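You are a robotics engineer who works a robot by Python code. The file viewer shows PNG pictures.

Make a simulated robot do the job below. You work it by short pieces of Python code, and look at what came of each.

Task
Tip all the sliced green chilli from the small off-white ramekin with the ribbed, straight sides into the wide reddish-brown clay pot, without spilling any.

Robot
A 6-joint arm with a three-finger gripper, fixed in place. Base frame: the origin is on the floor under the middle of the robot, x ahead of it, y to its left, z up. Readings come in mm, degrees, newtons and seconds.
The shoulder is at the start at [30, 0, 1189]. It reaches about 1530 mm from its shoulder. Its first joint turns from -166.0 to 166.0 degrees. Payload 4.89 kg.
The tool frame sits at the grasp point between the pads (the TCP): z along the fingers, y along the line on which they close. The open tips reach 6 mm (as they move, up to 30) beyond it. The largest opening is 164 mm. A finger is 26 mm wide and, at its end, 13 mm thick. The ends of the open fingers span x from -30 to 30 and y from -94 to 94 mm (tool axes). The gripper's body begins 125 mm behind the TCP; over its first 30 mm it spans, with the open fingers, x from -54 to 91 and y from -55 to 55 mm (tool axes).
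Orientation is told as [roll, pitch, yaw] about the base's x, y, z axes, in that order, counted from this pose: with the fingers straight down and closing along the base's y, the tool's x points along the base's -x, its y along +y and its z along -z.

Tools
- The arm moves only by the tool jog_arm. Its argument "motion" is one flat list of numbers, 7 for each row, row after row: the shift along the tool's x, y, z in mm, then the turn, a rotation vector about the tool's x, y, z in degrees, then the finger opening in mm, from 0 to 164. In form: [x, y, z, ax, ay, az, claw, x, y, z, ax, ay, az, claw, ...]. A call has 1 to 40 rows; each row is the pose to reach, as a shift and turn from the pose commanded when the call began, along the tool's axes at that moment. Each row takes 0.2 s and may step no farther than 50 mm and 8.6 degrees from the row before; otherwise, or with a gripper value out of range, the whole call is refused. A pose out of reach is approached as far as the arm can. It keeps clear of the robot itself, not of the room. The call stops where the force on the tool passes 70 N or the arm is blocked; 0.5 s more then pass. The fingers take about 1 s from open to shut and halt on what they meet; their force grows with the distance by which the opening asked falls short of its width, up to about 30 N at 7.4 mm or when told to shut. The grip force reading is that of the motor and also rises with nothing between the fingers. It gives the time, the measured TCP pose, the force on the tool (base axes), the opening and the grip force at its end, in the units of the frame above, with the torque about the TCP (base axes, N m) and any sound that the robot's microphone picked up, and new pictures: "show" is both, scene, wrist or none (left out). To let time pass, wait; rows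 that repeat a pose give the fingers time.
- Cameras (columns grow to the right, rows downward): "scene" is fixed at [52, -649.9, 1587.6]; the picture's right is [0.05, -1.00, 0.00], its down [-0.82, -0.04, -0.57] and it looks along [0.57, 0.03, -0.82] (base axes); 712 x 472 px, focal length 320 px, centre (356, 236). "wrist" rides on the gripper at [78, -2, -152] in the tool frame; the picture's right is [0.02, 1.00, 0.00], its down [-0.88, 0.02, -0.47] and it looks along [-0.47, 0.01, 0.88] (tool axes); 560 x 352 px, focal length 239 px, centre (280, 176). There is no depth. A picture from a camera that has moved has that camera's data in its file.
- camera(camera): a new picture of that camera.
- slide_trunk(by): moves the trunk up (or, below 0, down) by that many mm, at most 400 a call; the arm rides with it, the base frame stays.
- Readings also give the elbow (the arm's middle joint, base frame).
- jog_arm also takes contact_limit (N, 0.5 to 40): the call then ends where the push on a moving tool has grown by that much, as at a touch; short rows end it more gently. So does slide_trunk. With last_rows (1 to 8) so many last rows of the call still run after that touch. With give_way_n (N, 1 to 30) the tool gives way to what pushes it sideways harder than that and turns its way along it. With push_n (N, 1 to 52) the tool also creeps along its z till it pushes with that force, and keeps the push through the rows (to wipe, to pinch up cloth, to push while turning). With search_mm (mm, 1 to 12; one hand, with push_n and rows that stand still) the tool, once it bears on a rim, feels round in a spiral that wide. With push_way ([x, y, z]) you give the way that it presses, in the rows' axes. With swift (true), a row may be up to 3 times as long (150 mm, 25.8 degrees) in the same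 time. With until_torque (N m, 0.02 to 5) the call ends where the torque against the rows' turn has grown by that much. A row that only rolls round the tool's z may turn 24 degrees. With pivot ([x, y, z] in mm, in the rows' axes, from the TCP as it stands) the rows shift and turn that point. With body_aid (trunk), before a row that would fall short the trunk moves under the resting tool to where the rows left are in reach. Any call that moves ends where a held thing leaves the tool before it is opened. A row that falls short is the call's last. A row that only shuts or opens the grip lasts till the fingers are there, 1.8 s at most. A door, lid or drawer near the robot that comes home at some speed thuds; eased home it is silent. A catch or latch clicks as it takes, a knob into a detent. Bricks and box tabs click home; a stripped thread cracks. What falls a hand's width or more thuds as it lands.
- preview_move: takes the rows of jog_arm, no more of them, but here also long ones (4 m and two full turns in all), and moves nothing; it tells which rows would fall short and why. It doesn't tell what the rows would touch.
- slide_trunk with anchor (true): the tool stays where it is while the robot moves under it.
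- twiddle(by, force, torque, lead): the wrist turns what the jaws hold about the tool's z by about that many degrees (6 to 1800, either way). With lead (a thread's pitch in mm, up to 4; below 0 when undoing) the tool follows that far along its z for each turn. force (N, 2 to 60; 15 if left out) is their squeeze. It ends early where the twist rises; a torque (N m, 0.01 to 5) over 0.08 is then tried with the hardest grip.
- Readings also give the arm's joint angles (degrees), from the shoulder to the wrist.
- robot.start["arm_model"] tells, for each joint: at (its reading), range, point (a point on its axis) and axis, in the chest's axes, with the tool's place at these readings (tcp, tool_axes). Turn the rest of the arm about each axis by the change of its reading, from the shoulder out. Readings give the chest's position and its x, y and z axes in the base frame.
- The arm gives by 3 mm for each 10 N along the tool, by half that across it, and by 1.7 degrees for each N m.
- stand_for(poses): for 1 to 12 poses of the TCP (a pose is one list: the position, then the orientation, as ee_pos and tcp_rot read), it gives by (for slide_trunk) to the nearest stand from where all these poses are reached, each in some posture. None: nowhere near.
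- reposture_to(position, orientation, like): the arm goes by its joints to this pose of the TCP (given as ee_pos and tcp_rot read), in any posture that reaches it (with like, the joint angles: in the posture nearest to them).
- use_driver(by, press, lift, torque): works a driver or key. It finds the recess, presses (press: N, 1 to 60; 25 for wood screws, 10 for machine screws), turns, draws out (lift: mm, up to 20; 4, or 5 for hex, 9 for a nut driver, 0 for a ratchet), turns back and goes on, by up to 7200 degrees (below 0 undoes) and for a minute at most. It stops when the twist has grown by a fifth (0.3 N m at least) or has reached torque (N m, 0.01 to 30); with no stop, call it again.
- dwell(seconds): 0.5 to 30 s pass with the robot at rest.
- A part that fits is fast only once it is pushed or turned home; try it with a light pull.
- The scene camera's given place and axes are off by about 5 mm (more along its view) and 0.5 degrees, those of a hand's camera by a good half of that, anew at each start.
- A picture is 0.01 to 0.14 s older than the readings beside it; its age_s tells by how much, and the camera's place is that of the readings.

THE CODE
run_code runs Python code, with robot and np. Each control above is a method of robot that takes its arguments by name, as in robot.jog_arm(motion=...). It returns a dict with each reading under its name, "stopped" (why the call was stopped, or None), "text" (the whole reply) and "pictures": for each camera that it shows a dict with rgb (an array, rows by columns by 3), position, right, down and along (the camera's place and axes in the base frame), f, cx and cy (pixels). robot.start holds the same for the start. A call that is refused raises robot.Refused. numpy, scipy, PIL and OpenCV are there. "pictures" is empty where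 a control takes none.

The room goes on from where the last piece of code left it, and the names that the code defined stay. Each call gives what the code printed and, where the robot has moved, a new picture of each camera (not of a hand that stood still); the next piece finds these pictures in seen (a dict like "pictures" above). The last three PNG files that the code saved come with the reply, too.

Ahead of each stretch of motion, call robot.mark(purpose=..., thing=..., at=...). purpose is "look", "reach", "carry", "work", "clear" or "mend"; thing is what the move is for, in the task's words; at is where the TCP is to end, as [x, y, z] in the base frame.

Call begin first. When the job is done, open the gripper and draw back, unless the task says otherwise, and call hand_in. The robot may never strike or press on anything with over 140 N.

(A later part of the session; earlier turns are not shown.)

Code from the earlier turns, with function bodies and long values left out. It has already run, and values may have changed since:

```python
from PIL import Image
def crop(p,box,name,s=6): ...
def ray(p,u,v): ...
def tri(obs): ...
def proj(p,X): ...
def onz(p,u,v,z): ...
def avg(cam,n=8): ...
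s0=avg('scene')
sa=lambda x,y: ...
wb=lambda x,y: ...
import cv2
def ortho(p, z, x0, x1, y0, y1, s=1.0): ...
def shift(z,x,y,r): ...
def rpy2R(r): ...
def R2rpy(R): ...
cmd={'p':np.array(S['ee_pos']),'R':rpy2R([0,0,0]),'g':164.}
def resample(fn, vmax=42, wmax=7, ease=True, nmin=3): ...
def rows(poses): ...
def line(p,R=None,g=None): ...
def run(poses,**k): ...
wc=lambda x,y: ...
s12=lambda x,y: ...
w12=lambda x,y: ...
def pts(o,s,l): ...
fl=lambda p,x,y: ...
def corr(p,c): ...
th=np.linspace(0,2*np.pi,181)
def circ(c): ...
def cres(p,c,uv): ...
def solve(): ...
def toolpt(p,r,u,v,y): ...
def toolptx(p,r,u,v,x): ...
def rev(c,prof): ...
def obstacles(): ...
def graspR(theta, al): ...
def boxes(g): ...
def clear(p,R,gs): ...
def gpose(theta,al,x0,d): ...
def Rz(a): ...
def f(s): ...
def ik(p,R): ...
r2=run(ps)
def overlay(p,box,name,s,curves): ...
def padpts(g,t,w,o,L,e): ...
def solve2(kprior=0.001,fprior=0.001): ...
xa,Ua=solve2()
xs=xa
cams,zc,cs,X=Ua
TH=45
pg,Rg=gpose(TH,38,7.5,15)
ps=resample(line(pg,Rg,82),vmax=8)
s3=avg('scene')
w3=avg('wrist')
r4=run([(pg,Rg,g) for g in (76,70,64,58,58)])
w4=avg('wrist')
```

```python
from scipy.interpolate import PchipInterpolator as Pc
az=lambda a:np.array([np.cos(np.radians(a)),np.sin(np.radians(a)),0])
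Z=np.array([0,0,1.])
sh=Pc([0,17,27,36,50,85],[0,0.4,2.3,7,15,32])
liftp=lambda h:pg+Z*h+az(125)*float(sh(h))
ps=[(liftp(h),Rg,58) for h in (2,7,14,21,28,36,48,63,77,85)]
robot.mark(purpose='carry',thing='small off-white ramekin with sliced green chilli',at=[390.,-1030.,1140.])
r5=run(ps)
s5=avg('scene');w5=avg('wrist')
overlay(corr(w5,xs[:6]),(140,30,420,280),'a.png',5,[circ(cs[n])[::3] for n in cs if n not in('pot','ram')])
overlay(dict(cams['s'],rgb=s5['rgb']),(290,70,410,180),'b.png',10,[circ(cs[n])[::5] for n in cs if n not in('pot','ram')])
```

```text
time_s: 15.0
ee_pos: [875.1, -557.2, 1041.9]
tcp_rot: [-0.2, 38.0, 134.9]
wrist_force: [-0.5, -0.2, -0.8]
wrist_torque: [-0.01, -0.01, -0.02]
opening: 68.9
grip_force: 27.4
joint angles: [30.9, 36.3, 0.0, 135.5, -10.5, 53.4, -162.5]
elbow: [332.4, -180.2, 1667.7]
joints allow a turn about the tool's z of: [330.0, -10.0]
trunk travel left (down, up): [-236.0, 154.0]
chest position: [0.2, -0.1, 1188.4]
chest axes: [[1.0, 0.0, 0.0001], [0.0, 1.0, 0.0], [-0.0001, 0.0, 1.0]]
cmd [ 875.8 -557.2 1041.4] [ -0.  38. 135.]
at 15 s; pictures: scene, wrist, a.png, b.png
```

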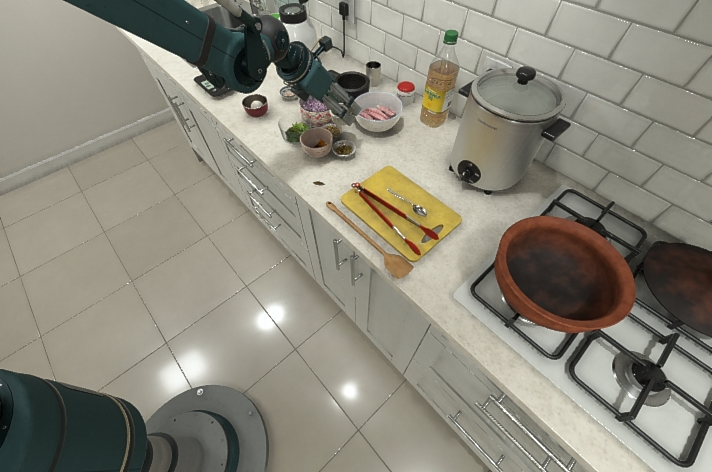

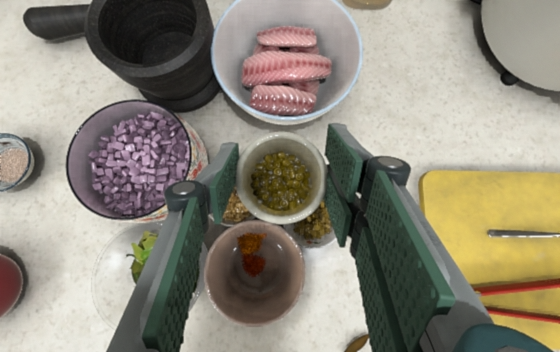

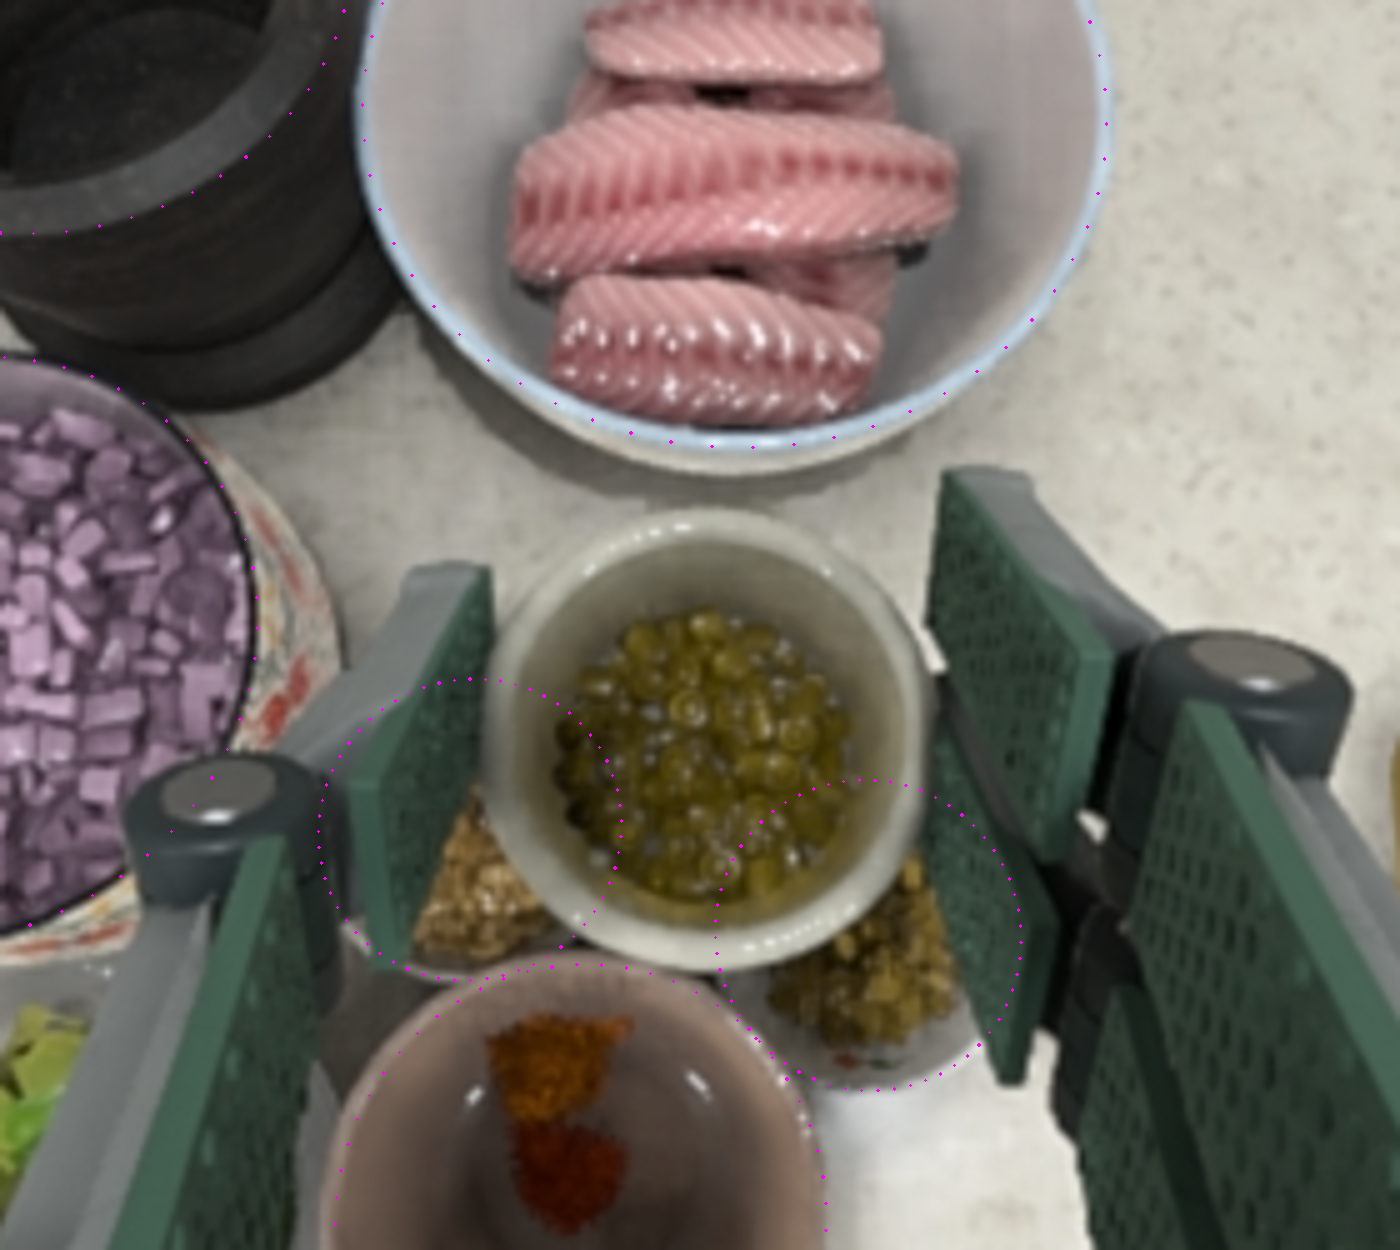

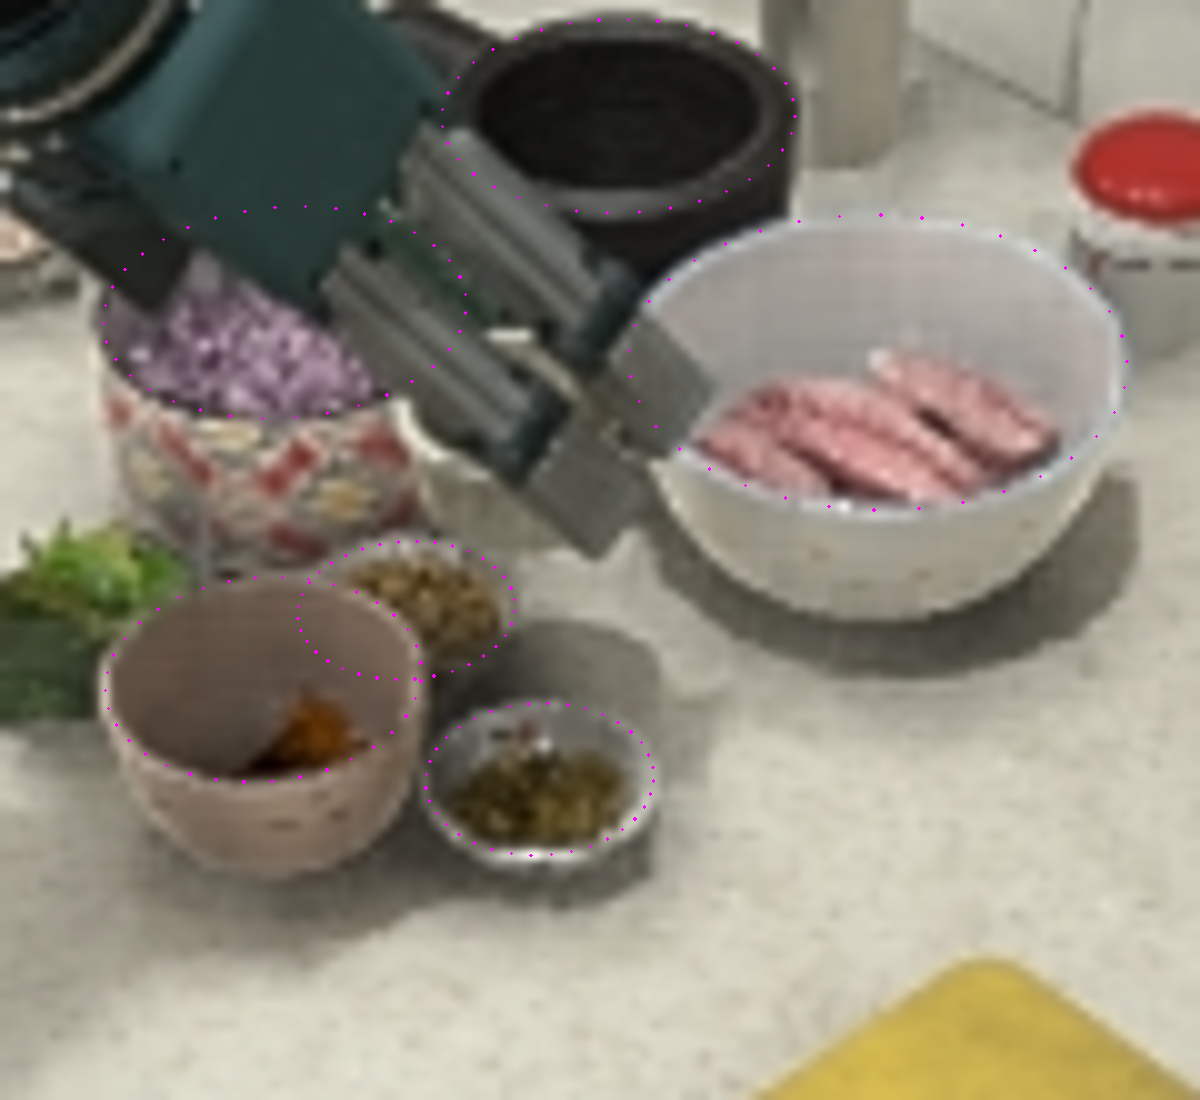

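```python
pot=cs['pot'];print(pot)
ct=Rg.T@(cs['ram'][:3]-np.array(r4['ee_pos']));ct[1]=0
ut=Rg.T@Z;lt=Rg.T@az(TH-90);lipt=ct+33*lt+2*ut;print(ct,lipt)
def pourpose(la,t,lip):
    R=graspR(la+90,38-t);return lip-R@lipt,R,58
hz=Pc([0,25,60,100,120,135,150],[1125,1122,1098,1082,1083,1099,1130])
hh=Pc([0,25,90,135,150],[20,20,0,2,15])
def lipat(la,t): return np.array([pot[0],pot[1],float(hz(t))])+az(la)*float(hh(t))
def armpts(p,R):
    w=p-297*R[:,2];s=np.array([30,0,1188.4]);e=w-s;e[2]=0;e/=np.linalg.norm(e);k=w-100*e
    d=k-s;L=np.linalg.norm(d);a=np.arctan2(d[2],d@e)+np.arccos((593**2+L*L-547**2)/(2*593*L))
    el=s+593*(e*np.cos(a)+Z*np.sin(a));return np.linspace(el,k,50)
potP=rev(pot,[(120,pot[2]+2),(123,pot[2]-3),(100,pot[2]-10),(125,pot[2]-35),(120,pot[2]-55)])
HB=list(boxes(69))+[np.array(b) for b in ([[-30,-62,-125],[30,62,-80]],[[-54,-55,-240],[54,55,-125]],[[30,-20,-190],[105,20,-140]],[[-70,-70,-370],[70,70,-210]])]
def potclear(p,R):
    Q=(potP-p)@R
    return min(np.linalg.norm(np.maximum(np.maximum(lo-Q,Q-hi),0),axis=1).min() for lo,hi in HB)
for la in (180,165,150):
    print(la)
    for t in (25,50,70,90,110,120,135,150):
        p,R,g=pourpose(la,t,lipat(la,t))
        print('  ',t,ik(p,R),'scene cam',np.linalg.norm(armpts(p,R)-s0['position'],axis=1).min().round(),'pot',round(potclear(p,R)),'camlow',(p+R@[105,0,-190]).round())
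print('cooker',tri([(cams['s'],488,193),(corr(w5,xs[:6]),508,77)]),[onz(cams['s'],u,v,1160).round() for u,v in [(471,90),(564,100),(505,120),(556,129)]])
```

```text
[  366.65224274 -1022.10903025  1053.76374678   120.04885074]
[-7.53581559  0.         10.3637457 ] [19.69986223 -0.         29.10455288]
180
   25 [   68.   -12.    95.   -69.   439. -1022.  1435.] scene cam 230.0 pot 83 camlow [  313. -1022.  1355.]
   50 [   75.    12.    87.   -75.   305. -1022.  1428.] scene cam 158.0 pot 78 camlow [  224. -1022.  1302.]
   70 [   80.    32.    85.   -82.   206. -1022.  1380.] scene cam 118.0 pot 68 camlow [  174. -1022.  1233.]
   90 [   85.    52.    86.   -87.   122. -1022.  1300.] scene cam 117.0 pot 62 camlow [  141. -1022.  1151.]
   110 [   88.    72.    88.   -89.    62. -1022.  1202.] scene cam 145.0 pot 46 camlow [  132. -1022.  1069.]
   120 [   89.    82.    89.   -90.    46. -1022.  1148.] scene cam 161.0 pot 31 camlow [  137. -1022.  1029.]
   135 [   90.    97.    90.   -90.    39. -1022.  1079.] scene cam 179.0 pot 18 camlow [  158. -1022.   988.]
   150 [   89.   112.    89.   -90.    42. -1022.  1026.] scene cam 197.0 pot 19 camlow [  180. -1022.   969.]
165
   25 [   69.   -11.    98.   -54.   437. -1041.  1435.] scene cam 229.0 pot 83 camlow [  315. -1008.  1355.]
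   50 [   75.    10.    84.   -60.   307. -1006.  1428.] scene cam 160.0 pot 78 camlow [ 229. -985. 1302.]
   70 [  80.   29.   77.  -68.  212. -981. 1380.] scene cam 122.0 pot 68 camlow [ 180. -972. 1233.]
   90 [  84.   50.   74.  -77.  130. -959. 1300.] scene cam 122.0 pot 62 camlow [ 149. -964. 1151.]
   110 [  87.   71.   73.  -84.   73. -943. 1202.] scene cam 147.0 pot 46 camlow [ 140. -961. 1069.]
   120 [  88.   82.   74.  -88.   57. -939. 1148.] scene cam 158.0 pot 31 camlow [ 145. -963. 1029.]
   135 [  89.   97.   74.  -92.   50. -937. 1079.] scene cam 168.0 pot 18 camlow [ 165. -968.  988.]
   150 [  89.  113.   75.  -96.   53. -938. 1026.] scene cam 174.0 pot 19 camlow [ 187. -974.  969.]
150
   25 [   69.    -8.   100.   -40.   429. -1058.  1435.] scene cam 226.0 pot 83 camlow [ 320. -995. 1355.]
   50 [  74.    8.   81.  -45.  313. -991. 1428.] scene cam 165.0 pot 78 camlow [ 243. -951. 1302.]
   70 [  78.   25.   69.  -53.  228. -942. 1380.] scene cam 135.0 pot 68 camlow [ 200. -926. 1233.]
   90 [  82.   45.   61.  -64.  155. -900. 1300.] scene cam 141.0 pot 62 camlow [ 172. -910. 1151.]
   110 [  85.   68.   57.  -78.  103. -870. 1202.] scene cam 164.0 pot 46 camlow [ 163. -905. 1069.]
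   120 [  86.   80.   56.  -85.   89. -862. 1148.] scene cam 171.0 pot 31 camlow [ 168. -907. 1029.]
   135 [  86.   98.   57.  -95.   83. -858. 1079.] scene cam 173.0 pot 18 camlow [ 186. -918.  988.]
   150 [  86.  116.   59. -104.   85. -860. 1026.] scene cam 171.0 pot 19 camlow [ 205. -929.  969.]
cooker (array([  749.3, -1014.8,   826. ]), [array([-2.2,  2. ]), array([ 3.4, -5.1])]) [array([ 772., -878., 1160.]), array([  739., -1081.,  1160.]), array([ 660., -933., 1160.]), array([  634., -1032.,  1160.])]
at 15 s; pictures: none, as the robot has not moved
```

```python
LA=155;T0=20
pe,Re,_=pourpose(LA,T0,lipat(LA,T0));pa=cmd['p'].copy()
sm=lambda s:(lambda u:u*u*(3-2*u))(np.clip(s,0,1))
def f(s):
    p=pa+(pe-pa)*s;p[2]=pa[2]+(pe[2]-pa[2])*(1-(1-s)**3)+22*np.sin(np.pi*s)
    p=p+az(135)*25*np.sin(np.pi*s)
    return p,graspR(315+(LA-315)*s+90,38-T0*sm((s-0.55)/0.45)),58
ps=resample(f,vmax=40,wmax=7.5)
print(len(ps),[int(ik(p,R)[2]) for p,R,g in ps],[int(potclear(p,R)) for p,R,g in ps],[int(p[2]) for p,R,g in ps])
pv=robot.preview_move(motion=rows(ps+[pourpose(LA,t,lipat(LA,t)) for t in (50,80,110,140)]))['text'];print(pv)
if 'every row' in pv:
    robot.mark(purpose='carry',thing='small off-white ramekin with sliced green chilli',at=[float(x) for x in pe.round()])
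    r6=run(ps)
    s6=avg('scene');w6=avg('wrist')
    overlay(corr(w6,xs[:6]),(0,0,560,352),'a.png',3,[circ(pot)[::2]])
```

```text
25 [53, 54, 56, 58, 61, 64, 67, 71, 74, 77, 81, 84, 88, 91, 94, 97, 99, 100, 101, 101, 102, 102, 102, 103, 103] [501, 488, 461, 431, 397, 365, 335, 307, 280, 256, 233, 211, 190, 170, 142, 116, 96, 79, 72, 69, 61, 62, 73, 79, 80] [1042, 1051, 1066, 1081, 1094, 1106, 1117, 1127, 1135, 1142, 1148, 1152, 1155, 1158, 1159, 1159, 1159, 1158, 1156, 1154, 1152, 1149, 1146, 1144, 1144]
every row is in reach
time_s: 20.4
ee_pos: [373.0, -1023.1, 1146.1]
tcp_rot: [0.0, 17.9, -24.9]
wrist_force: [0.4, 0.0, -1.3]
wrist_torque: [0.0, 0.0, 0.0]
opening: 68.9
grip_force: 27.6
joint angles: [68.1, 57.9, 0.0, 97.9, -12.5, 102.9, -44.8]
elbow: [216.7, -467.2, 1502.6]
joints allow a turn about the tool's z of: [210.0, -120.0]
trunk travel left (down, up): [-236.0, 154.0]
chest position: [0.3, -0.2, 1188.4]
chest axes: [[1.0, -0.0002, 0.0], [0.0002, 1.0, 0.0001], [0.0, -0.0001, 1.0]]
cmd [  373.7 -1025.4  1144.5] [ -0.  18. -25.]
at 21 s; pictures: scene, wrist, a.png
```

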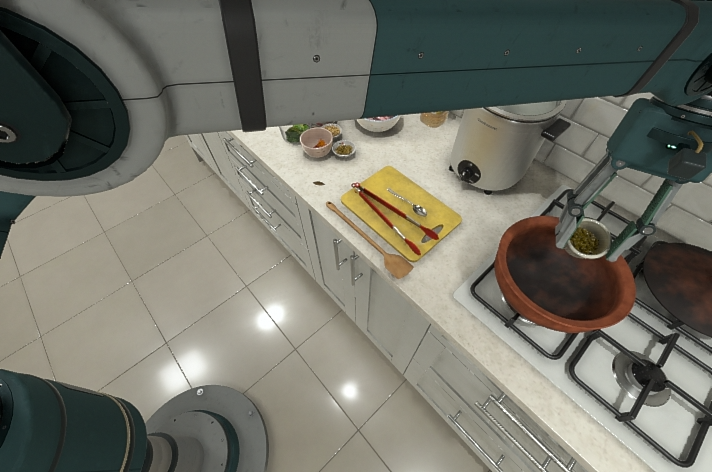

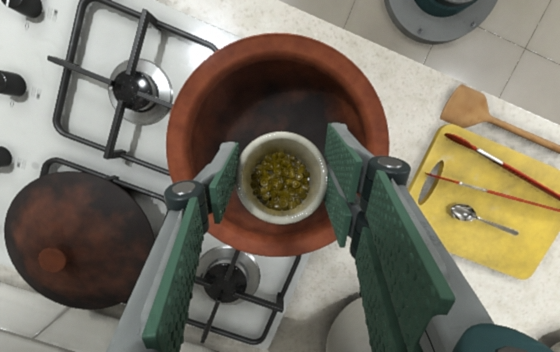

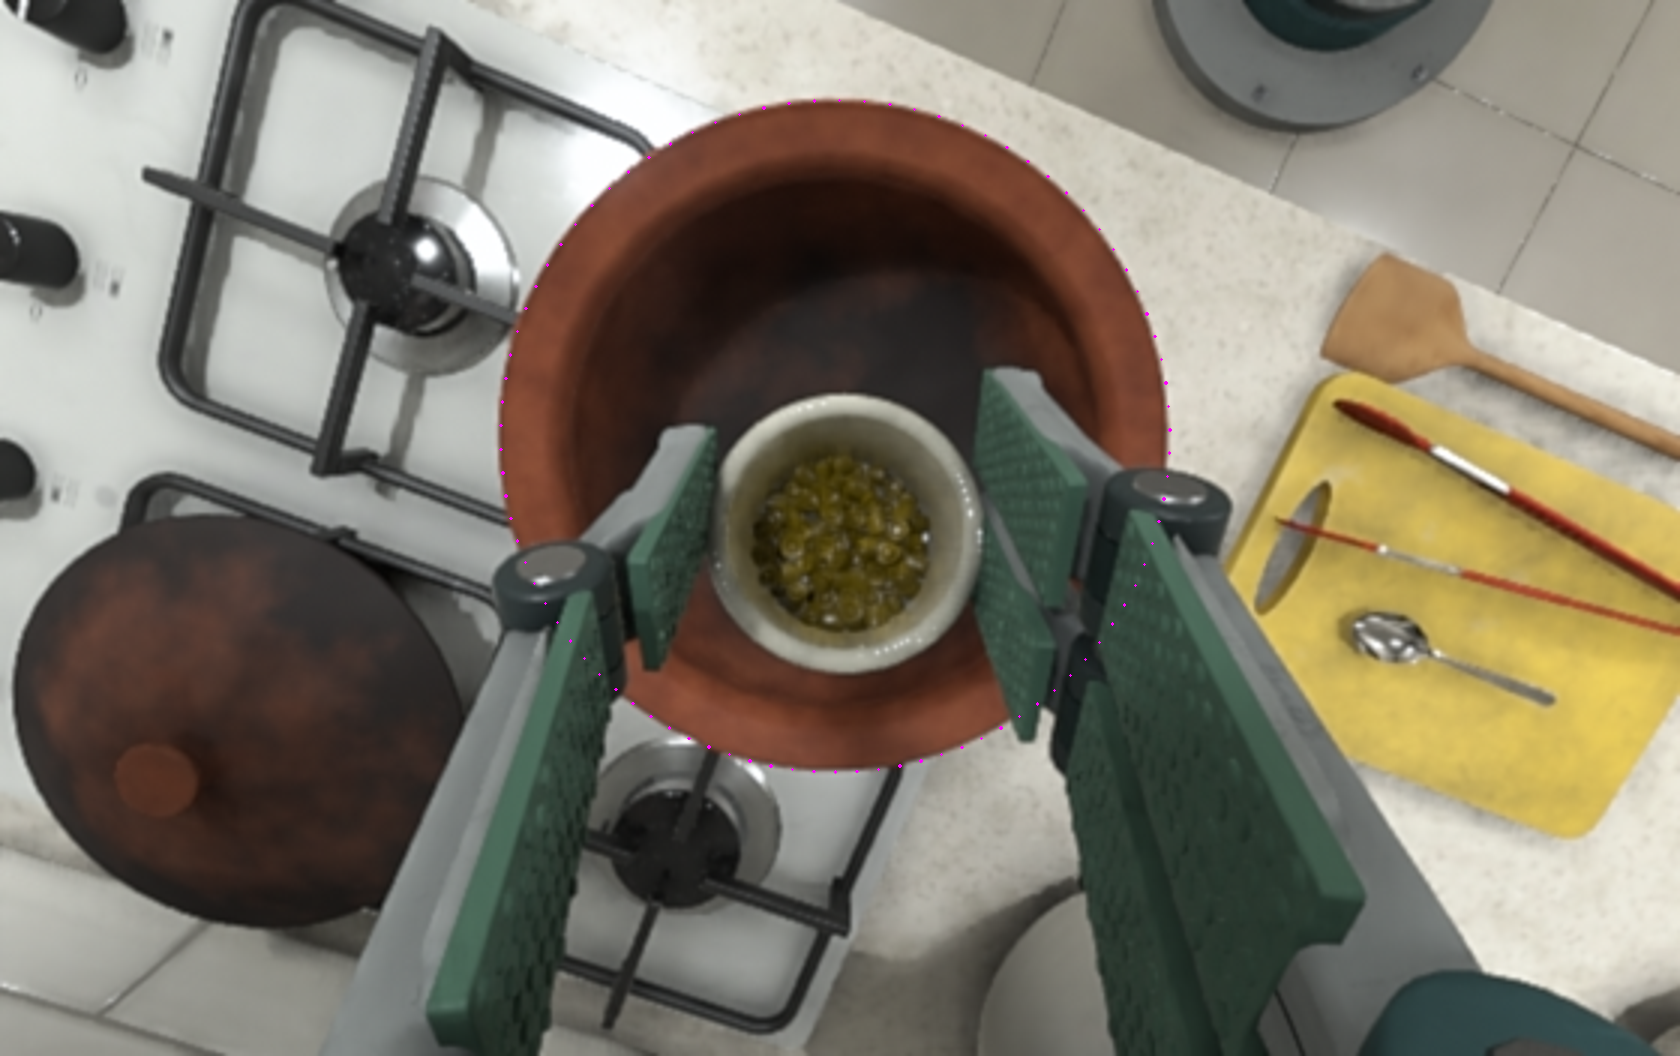

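```python
ts=[22,27,34,41,48,55,62,68,73,78,82,86,90,94,98,102,106,110,114,118,122,125,127,128,128]
ps=[pourpose(LA,t,lipat(LA,t)) for t in ts]
robot.mark(purpose='work',thing='tip the sliced green chilli into the clay pot',at=[float(x) for x in ps[-1][0].round()])
r7=run(ps)
s7=avg('scene',3);w7=avg('wrist',3)
crop(w7,(140,30,420,280),'a.png',5)
crop(s7,(440,170,712,420),'b.png',5)
```

```text
time_s: 25.9
ee_pos: [338.9, -1007.8, 1109.0]
tcp_rot: [157.6, -89.8, 177.6]
wrist_force: [0.6, 0.0, -0.3]
wrist_torque: [-0.01, 0.04, -0.03]
opening: 68.9
grip_force: 27.9
joint angles: [87.4, 52.0, 0.0, 144.6, 90.2, 62.4, -90.0]
elbow: [51.7, -466.1, 1555.4]
joints allow a turn about the tool's z of: [260.0, -80.0]
trunk travel left (down, up): [-236.0, 154.0]
chest position: [0.3, 0.0, 1188.4]
chest axes: [[1.0, 0.0, 0.0], [0.0, 1.0, -0.0001], [0.0, 0.0001, 1.0]]
code19:5: UserWarning: Gimbal lock detected. Setting third angle to zero since it is not possible to uniquely determine all angles.
  r7=run(ps)
cmd [  339.  -1009.2  1108.9] [-25. -90.   0.]
at 26 s; pictures: scene, wrist, a.png, b.png
```

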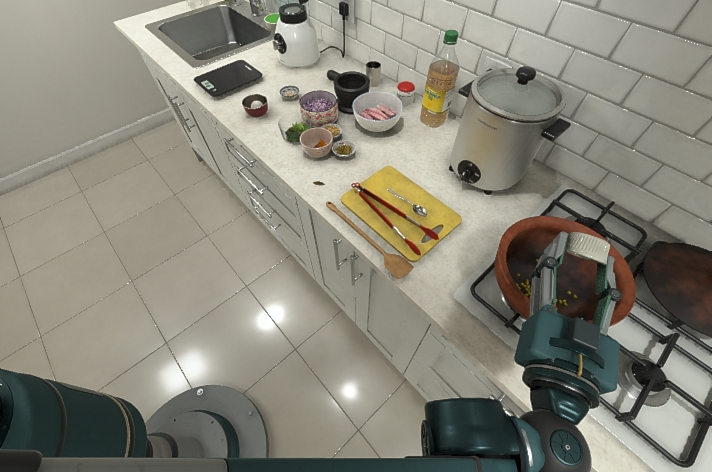

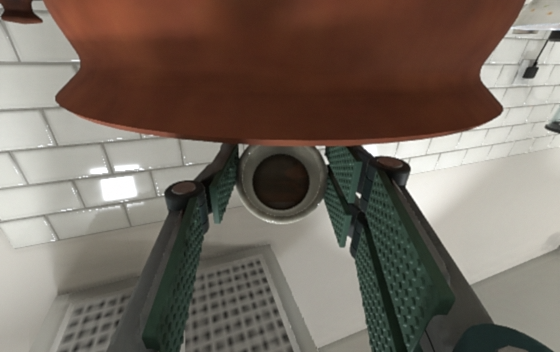

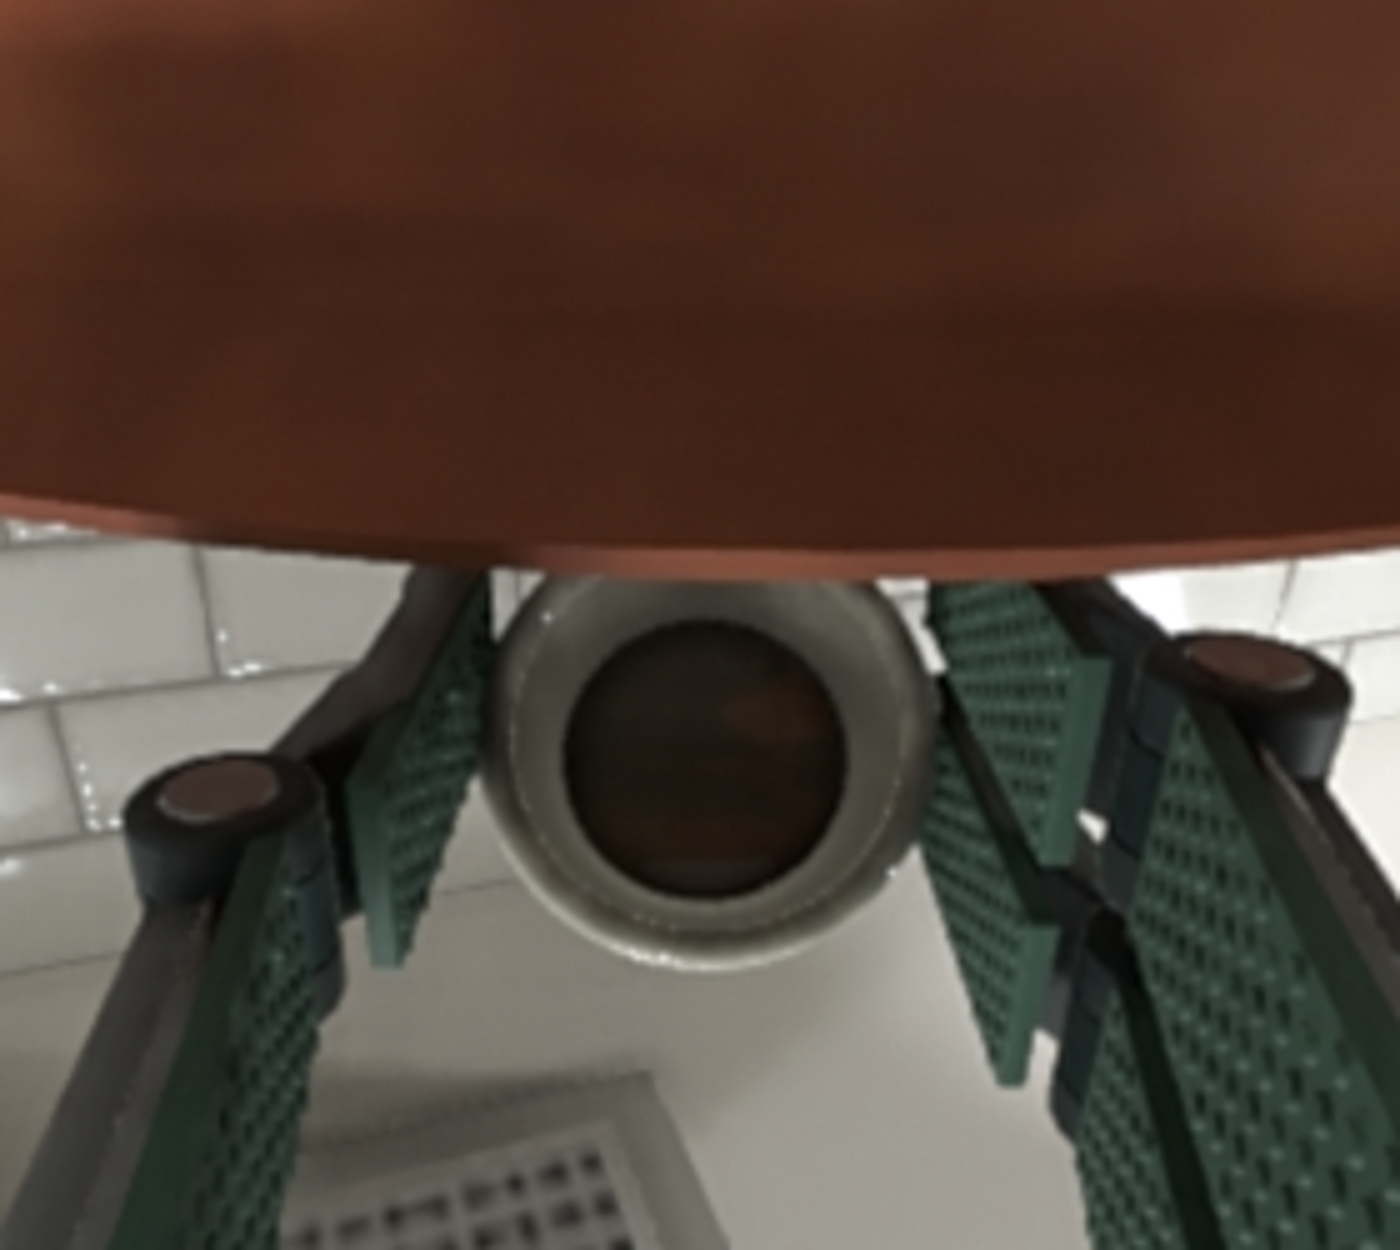

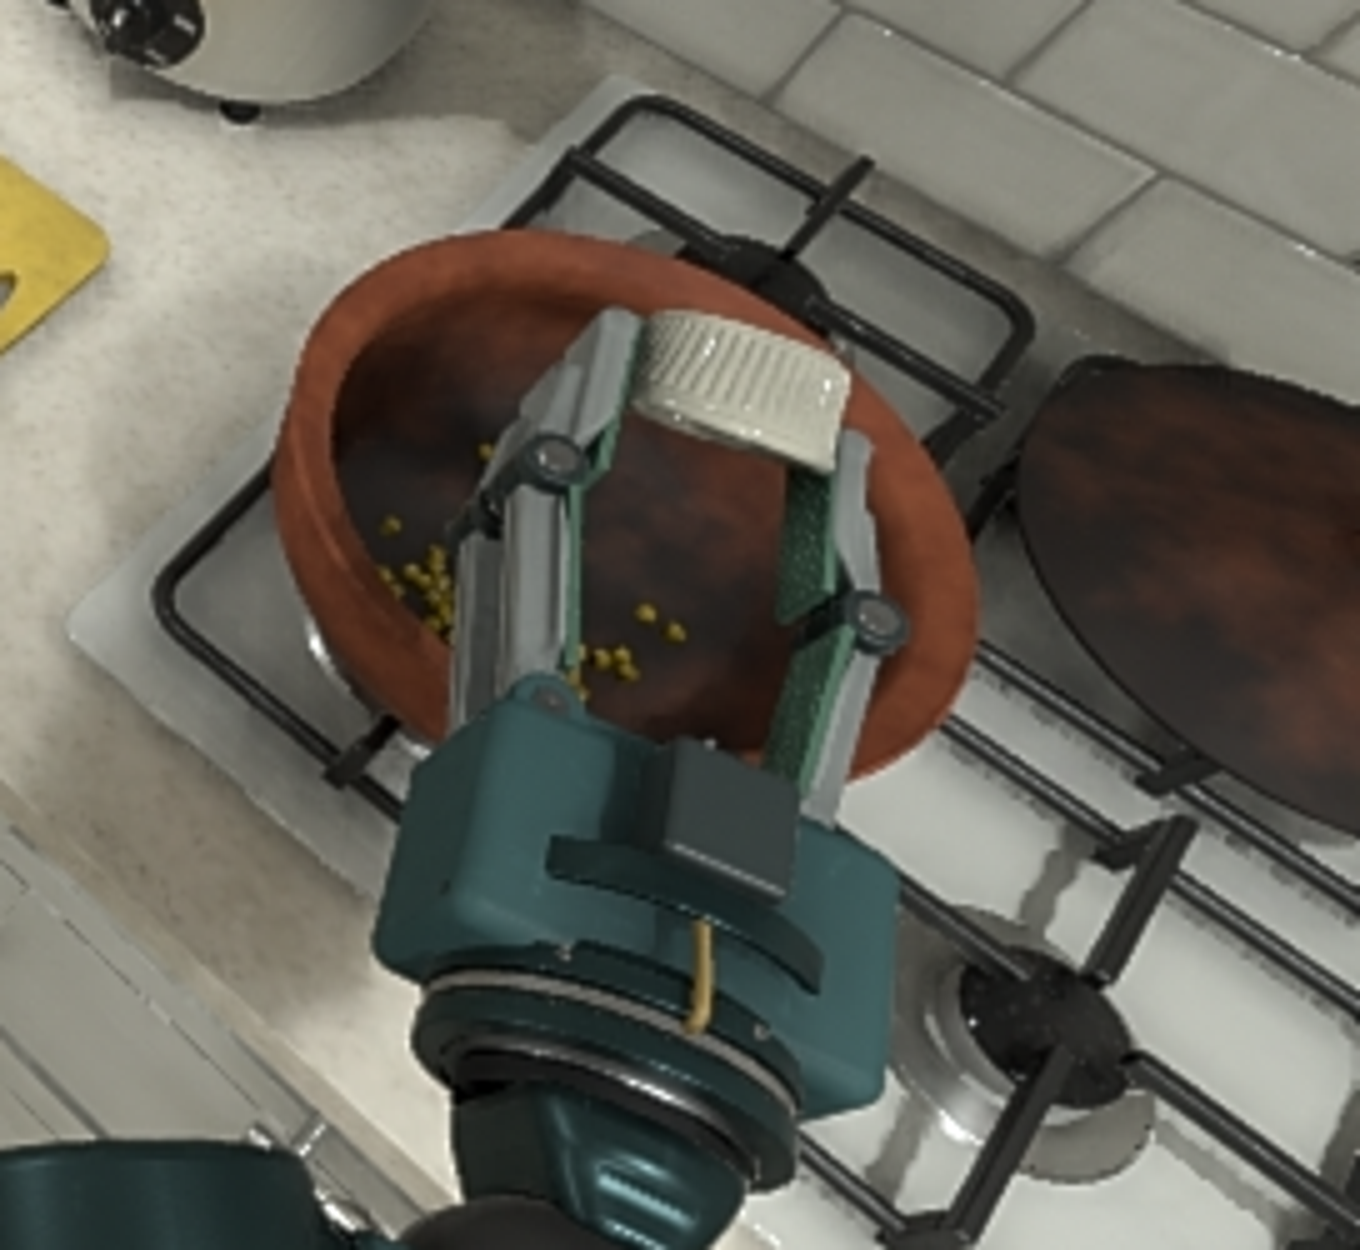

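```python
import warnings;warnings.simplefilter('ignore')
ts=[125,119,111,103,95,87,79,71,63,55,48,45]
ps=[pourpose(LA,t,lipat(LA,t)) for t in ts]
robot.mark(purpose='carry',thing='emptied ramekin, back to its place',at=[float(x) for x in pg.round()])
r8=run(ps)
s8=avg('scene',3);w8=avg('wrist',6)
overlay(corr(w8,xs[:6]),(0,0,560,352),'a.png',3,[circ(pot)[::2]])
```

```text
time_s: 28.7
ee_pos: [367.2, -1021.4, 1141.2]
tcp_rot: [0.2, -7.0, -25.2]
wrist_force: [0.2, 0.2, -1.0]
wrist_torque: [-0.01, 0.03, 0.02]
opening: 68.9
grip_force: 27.4
joint angles: [73.2, 46.3, 0.0, 107.1, 5.4, 85.5, -48.2]
elbow: [153.7, -407.2, 1595.5]
joints allow a turn about the tool's z of: [220.0, -120.0]
trunk travel left (down, up): [-236.0, 154.0]
chest position: [0.4, -0.2, 1188.4]
chest axes: [[1.0, 0.0001, 0.0], [-0.0001, 1.0, 0.0001], [0.0, -0.0001, 1.0]]
cmd [  367.1 -1022.3  1140.5] [  0.  -7. -25.]
at 29 s; pictures: scene, wrist, a.png
```

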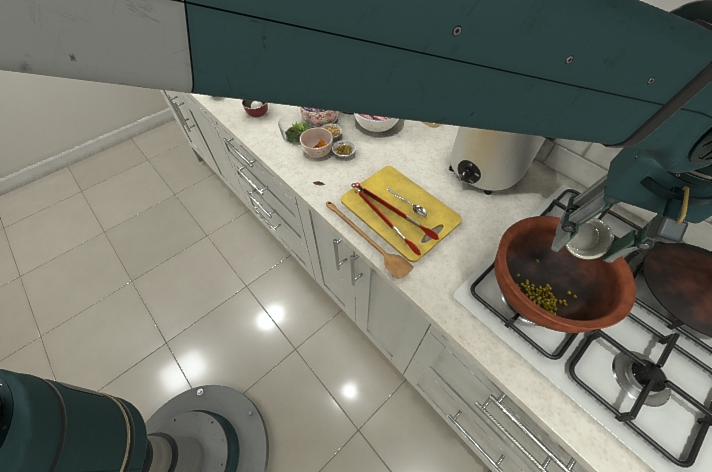

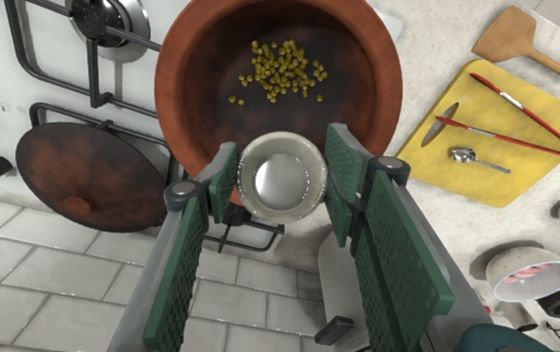

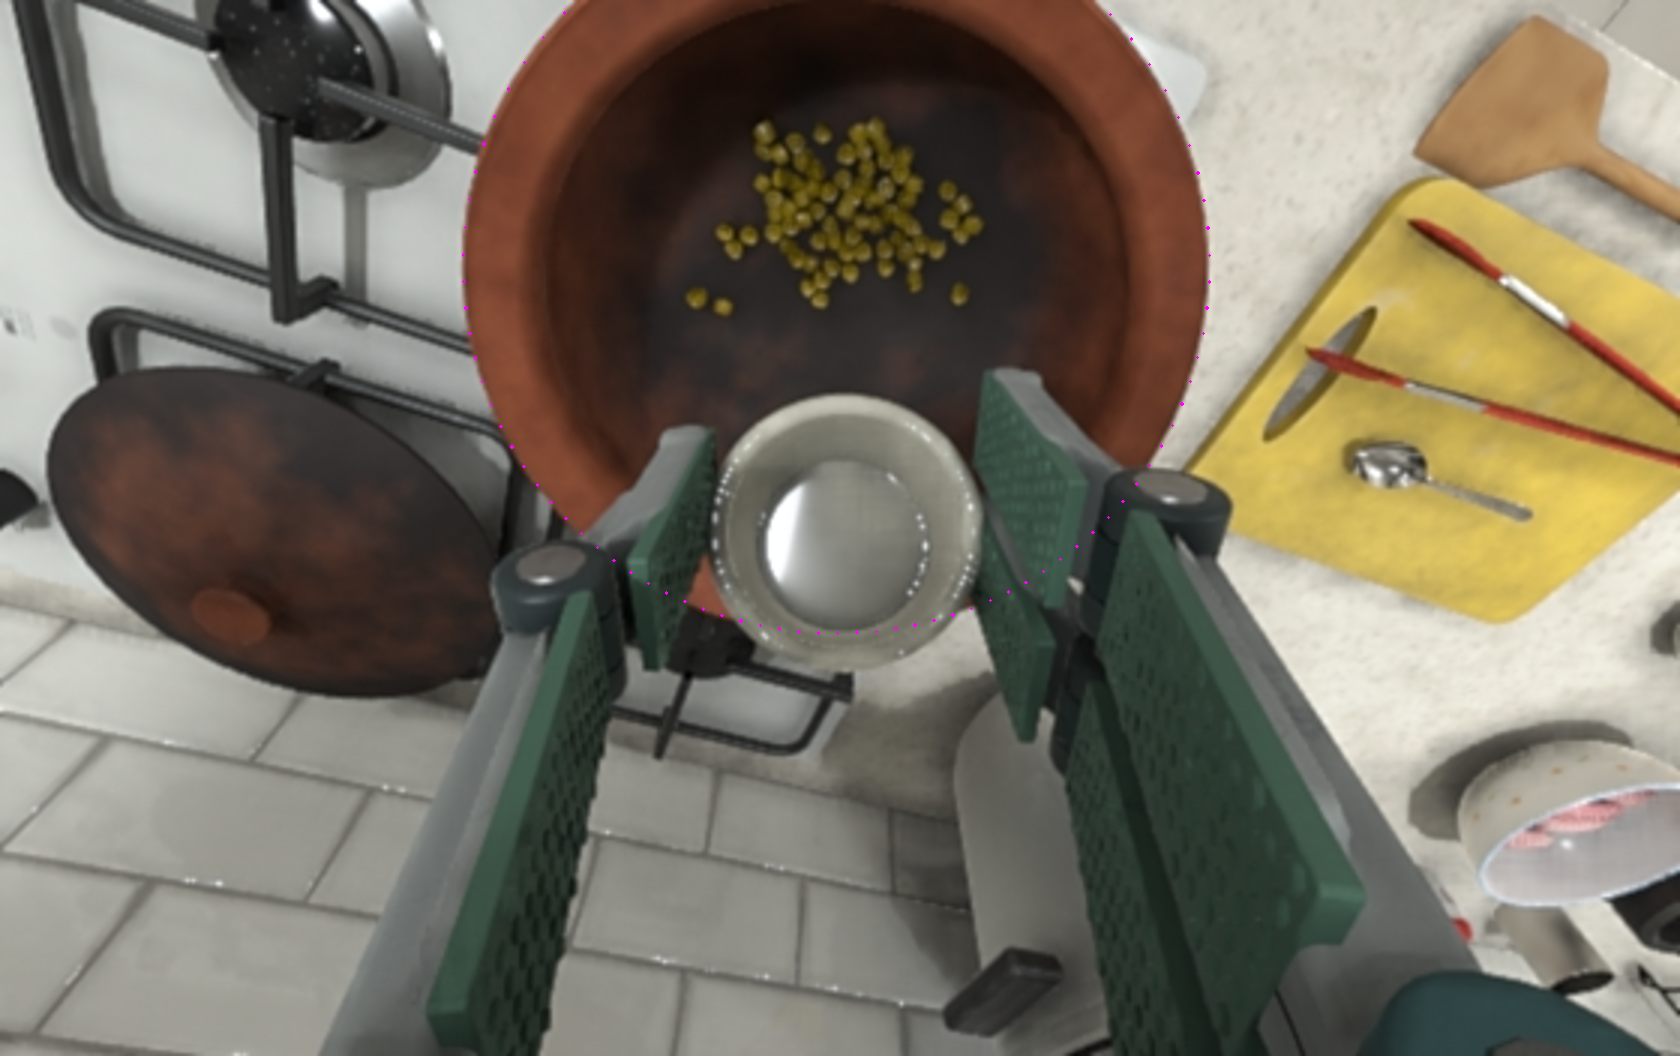

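```python
def ramring(p,R,r,dz):
    return p+(ct+dz*ut+r*(np.outer(np.cos(th),lt)+np.outer(np.sin(th),[0,1,0])))@R.T
p7=np.array(r7['ee_pos']);R7=rpy2R(r7['tcp_rot'])
overlay(dict(cams['s'],rgb=s7['rgb']),(555,220,625,275),'a.png',16,[ramring(p7,R7,35.7,-1)[::3],ramring(p7,R7,32,-37)[::3]])
p5=np.array(r5['ee_pos']);R5=rpy2R(r5['tcp_rot'])
overlay(dict(cams['s'],rgb=s5['rgb']),(315,90,375,135),'b.png',16,[ramring(p5,R5,35.7,-1)[::3],ramring(p5,R5,32,-37)[::3]])
a=Image.fromarray(np.vstack([s0['rgb'][90:170,290:410],s7['rgb'][90:170,290:410]]));a.resize((960,1280),Image.BICUBIC).save('c.png')
def ecc(A,B,box):
    g=lambda p:cv2.cvtColor(p['rgb'][box[1]:box[3],box[0]:box[2]],cv2.COLOR_RGB2GRAY).astype(np.float32)
    return cv2.findTransformECC(g(A),g(B),np.eye(2,3,dtype=np.float32),cv2.MOTION_TRANSLATION,(3,100,1e-5),None,1)[1][:,2].round(2)
print('front',ecc(s0,s7,(333,145,357,160)),'white',ecc(s0,s7,(360,100,388,122)),'ginger',ecc(s0,s7,(326,123,338,134)))
```

```text
front [0.01 0.02] white [0.01 0.01] ginger [0.04 0.03]
at 29 s; pictures: a.png, b.png, c.png
```

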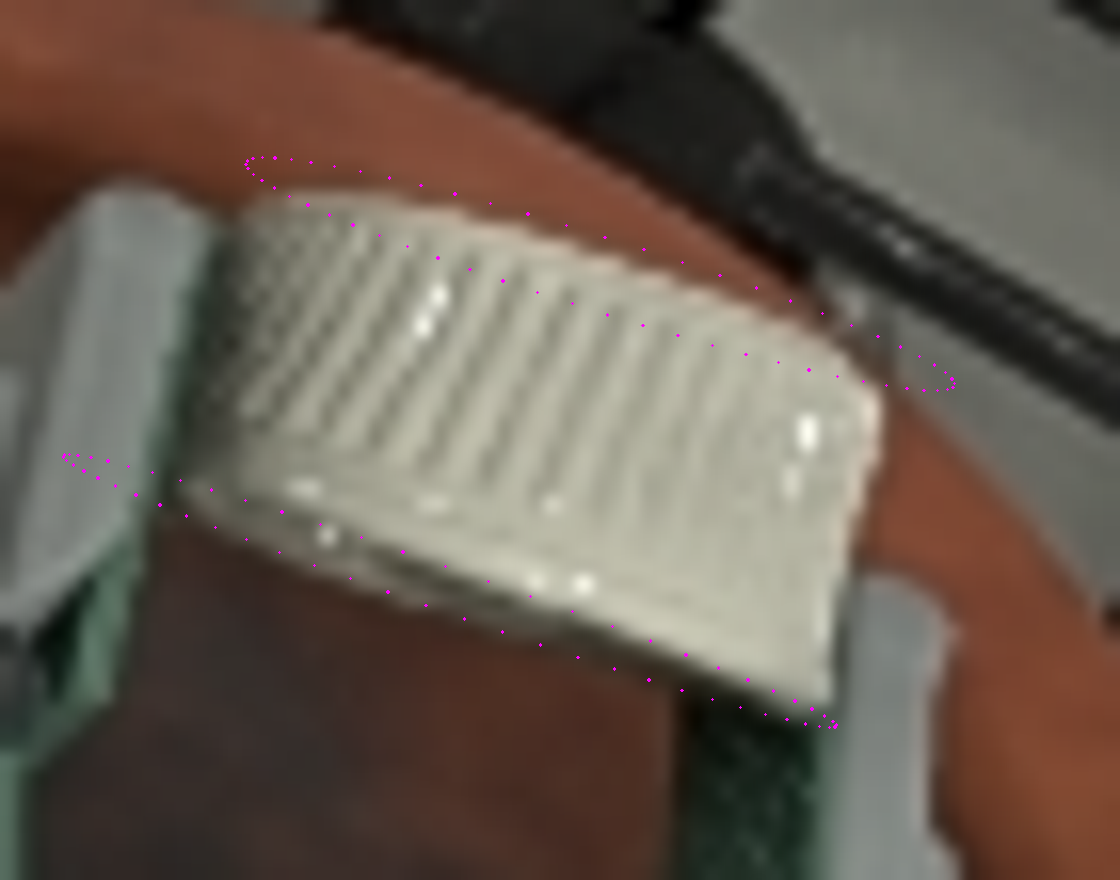

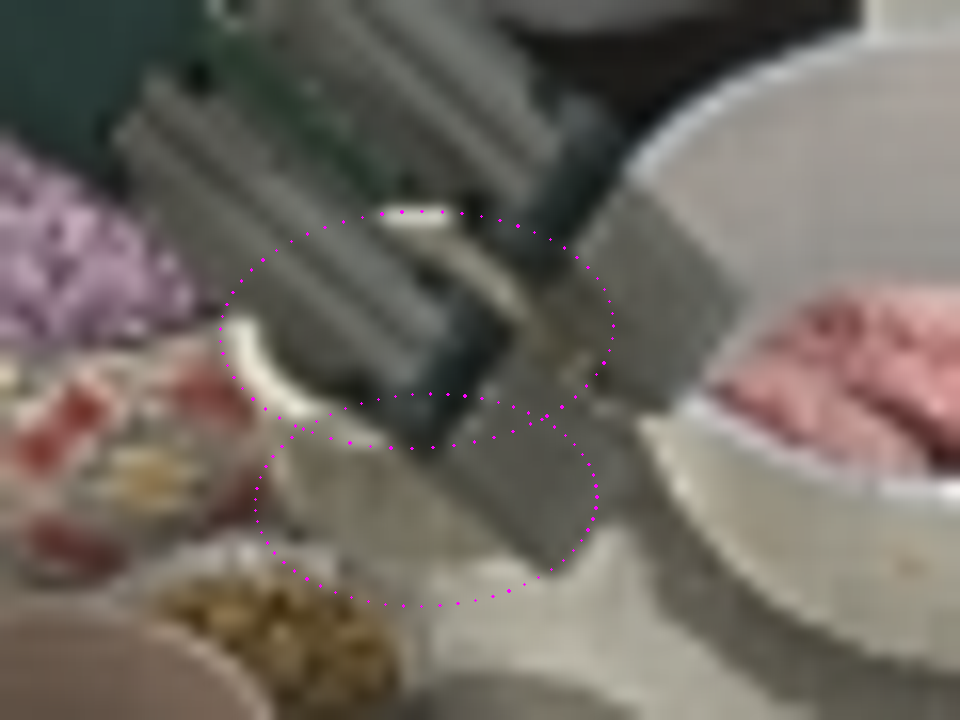

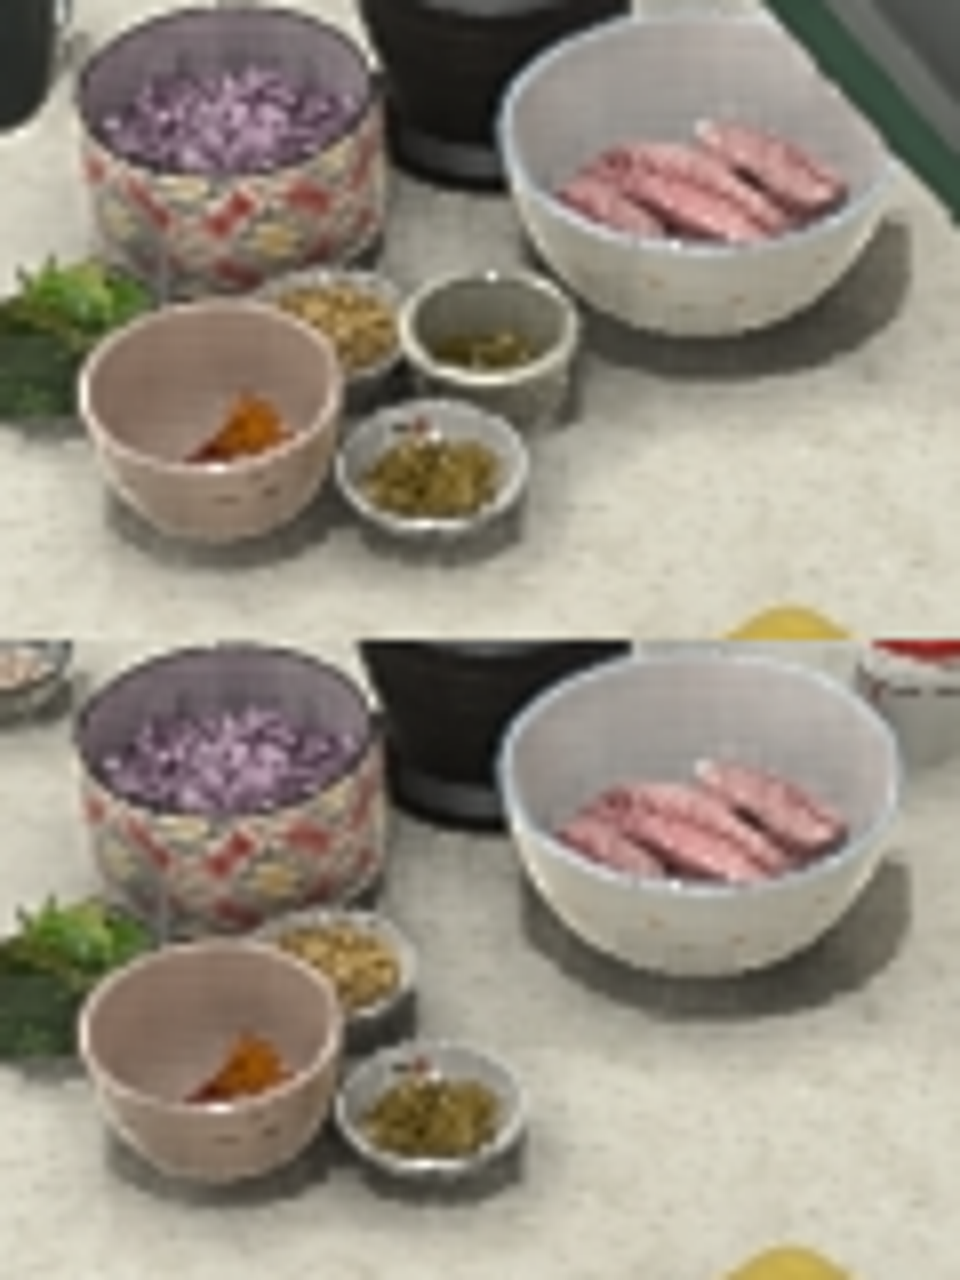

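```python
from scipy.interpolate import BSpline
pa=cmd['p'].copy();pe=liftp(50)
K=np.array([pa,pa+[110,150,12],(pa+pe)/2+az(135)*28+[0,0,75],liftp(85)+[-55,-35,45],liftp(85),pe])
bs=BSpline([0,0,0,0,.38,.76,1,1,1,1],K,3)
def f(s):
    u=min(1,s/0.9);u=u+0.9*u**4*(1-u)
    return bs(s),graspR(LA+(315-LA)*u+90,38-45*(1-u)**1.3),58
ps=resample(f,vmax=44,wmax=8)
print(len(ps))
for p,R,g in ps: print(p.round(),ik(p,R),int(potclear(p,R)),min(clear(p,R,(69,)).values()),ramring(p,R,31,-36)[:,2].min().round())
pv=robot.preview_move(motion=rows(ps))['text'];print(pv)
```

```text
26
[  369. -1019.  1141.] [   73.     5.    85.   -49.   337. -1005.  1436.] 80 580.3 1084.0
[  382. -1002.  1142.] [  72.    4.   86.  -50.  354. -991. 1438.] 73 561.8 1085.0
[ 406. -971. 1144.] [  70.    3.   88.  -53.  386. -965. 1441.] 62 527.8 1087.0
[ 433. -938. 1146.] [  67.    1.   89.  -57.  424. -936. 1443.] 65 489.1 1089.0
[ 461. -906. 1148.] [  64.   -1.   90.  -61.  465. -906. 1445.] 66 452.0 1090.0
[ 488. -877. 1148.] [  62.   -3.   91.  -66.  505. -875. 1445.] 73 419.1 1090.0
[ 513. -852. 1148.] [  59.   -6.   92.  -70.  543. -846. 1444.] 94 391.1 1090.0
[ 537. -830. 1147.] [  56.   -8.   92.  -75.  578. -816. 1441.] 122 366.9 1089.0
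[ 560. -810. 1145.] [  54.  -11.   92.  -80.  610. -786. 1437.] 151 345.3 1088.0
[ 582. -792. 1143.] [  51.  -13.   91.  -85.  638. -755. 1432.] 180 325.6 1085.0
[ 603. -775. 1140.] [  49.  -16.   90.  -90.  663. -723. 1426.] 202 305.6 1083.0
[ 625. -758. 1136.] [  46.  -18.   88.  -95.  685. -690. 1419.] 221 283.3 1079.0
[ 646. -740. 1132.] [  44.  -20.   86. -100.  703. -656. 1411.] 240 254.5 1076.0
[ 667. -723. 1127.] [  42.  -21.   84. -105.  717. -622. 1402.] 260 226.8 1071.0
[ 689. -705. 1122.] [  40.  -23.   81. -110.  728. -589. 1392.] 281 200.6 1067.0
[ 709. -688. 1116.] [  38.  -24.   78. -115.  735. -559. 1382.] 302 176.4 1062.0
[ 730. -671. 1110.] [  37.  -24.   75. -120.  739. -530. 1372.] 325 154.5 1057.0
[ 750. -654. 1104.] [  35.  -24.   71. -125.  740. -505. 1361.] 349 135.3 1051.0
[ 770. -638. 1097.] [  34.  -24.   68. -131.  739. -483. 1349.] 374 119.0 1045.0
[ 789. -622. 1090.] [  33.  -22.   64. -137.  736. -466. 1337.] 401 105.7 1039.0
[ 809. -606. 1081.] [  33.  -20.   60. -144.  732. -453. 1324.] 428 95.0 1031.0
[ 829. -591. 1071.] [  32.  -16.   57. -152.  729. -444. 1310.] 452 86.1 1022.0
[ 852. -575. 1057.] [  32.  -12.   54. -160.  730. -439. 1292.] 477 74.1 1008.0
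[ 876. -566. 1029.] [  31.  -10.   53. -163.  747. -436. 1263.] 497 49.7 980.0
[ 885. -570. 1010.] [  31.  -11.   53. -163.  755. -441. 1244.] 499 30.6 961.0
[ 886. -571. 1006.] [  31.  -10.   53. -163.  756. -442. 1240.] 499 27.1 958.0
every row is in reach
at 29 s; pictures: scene, wrist
```

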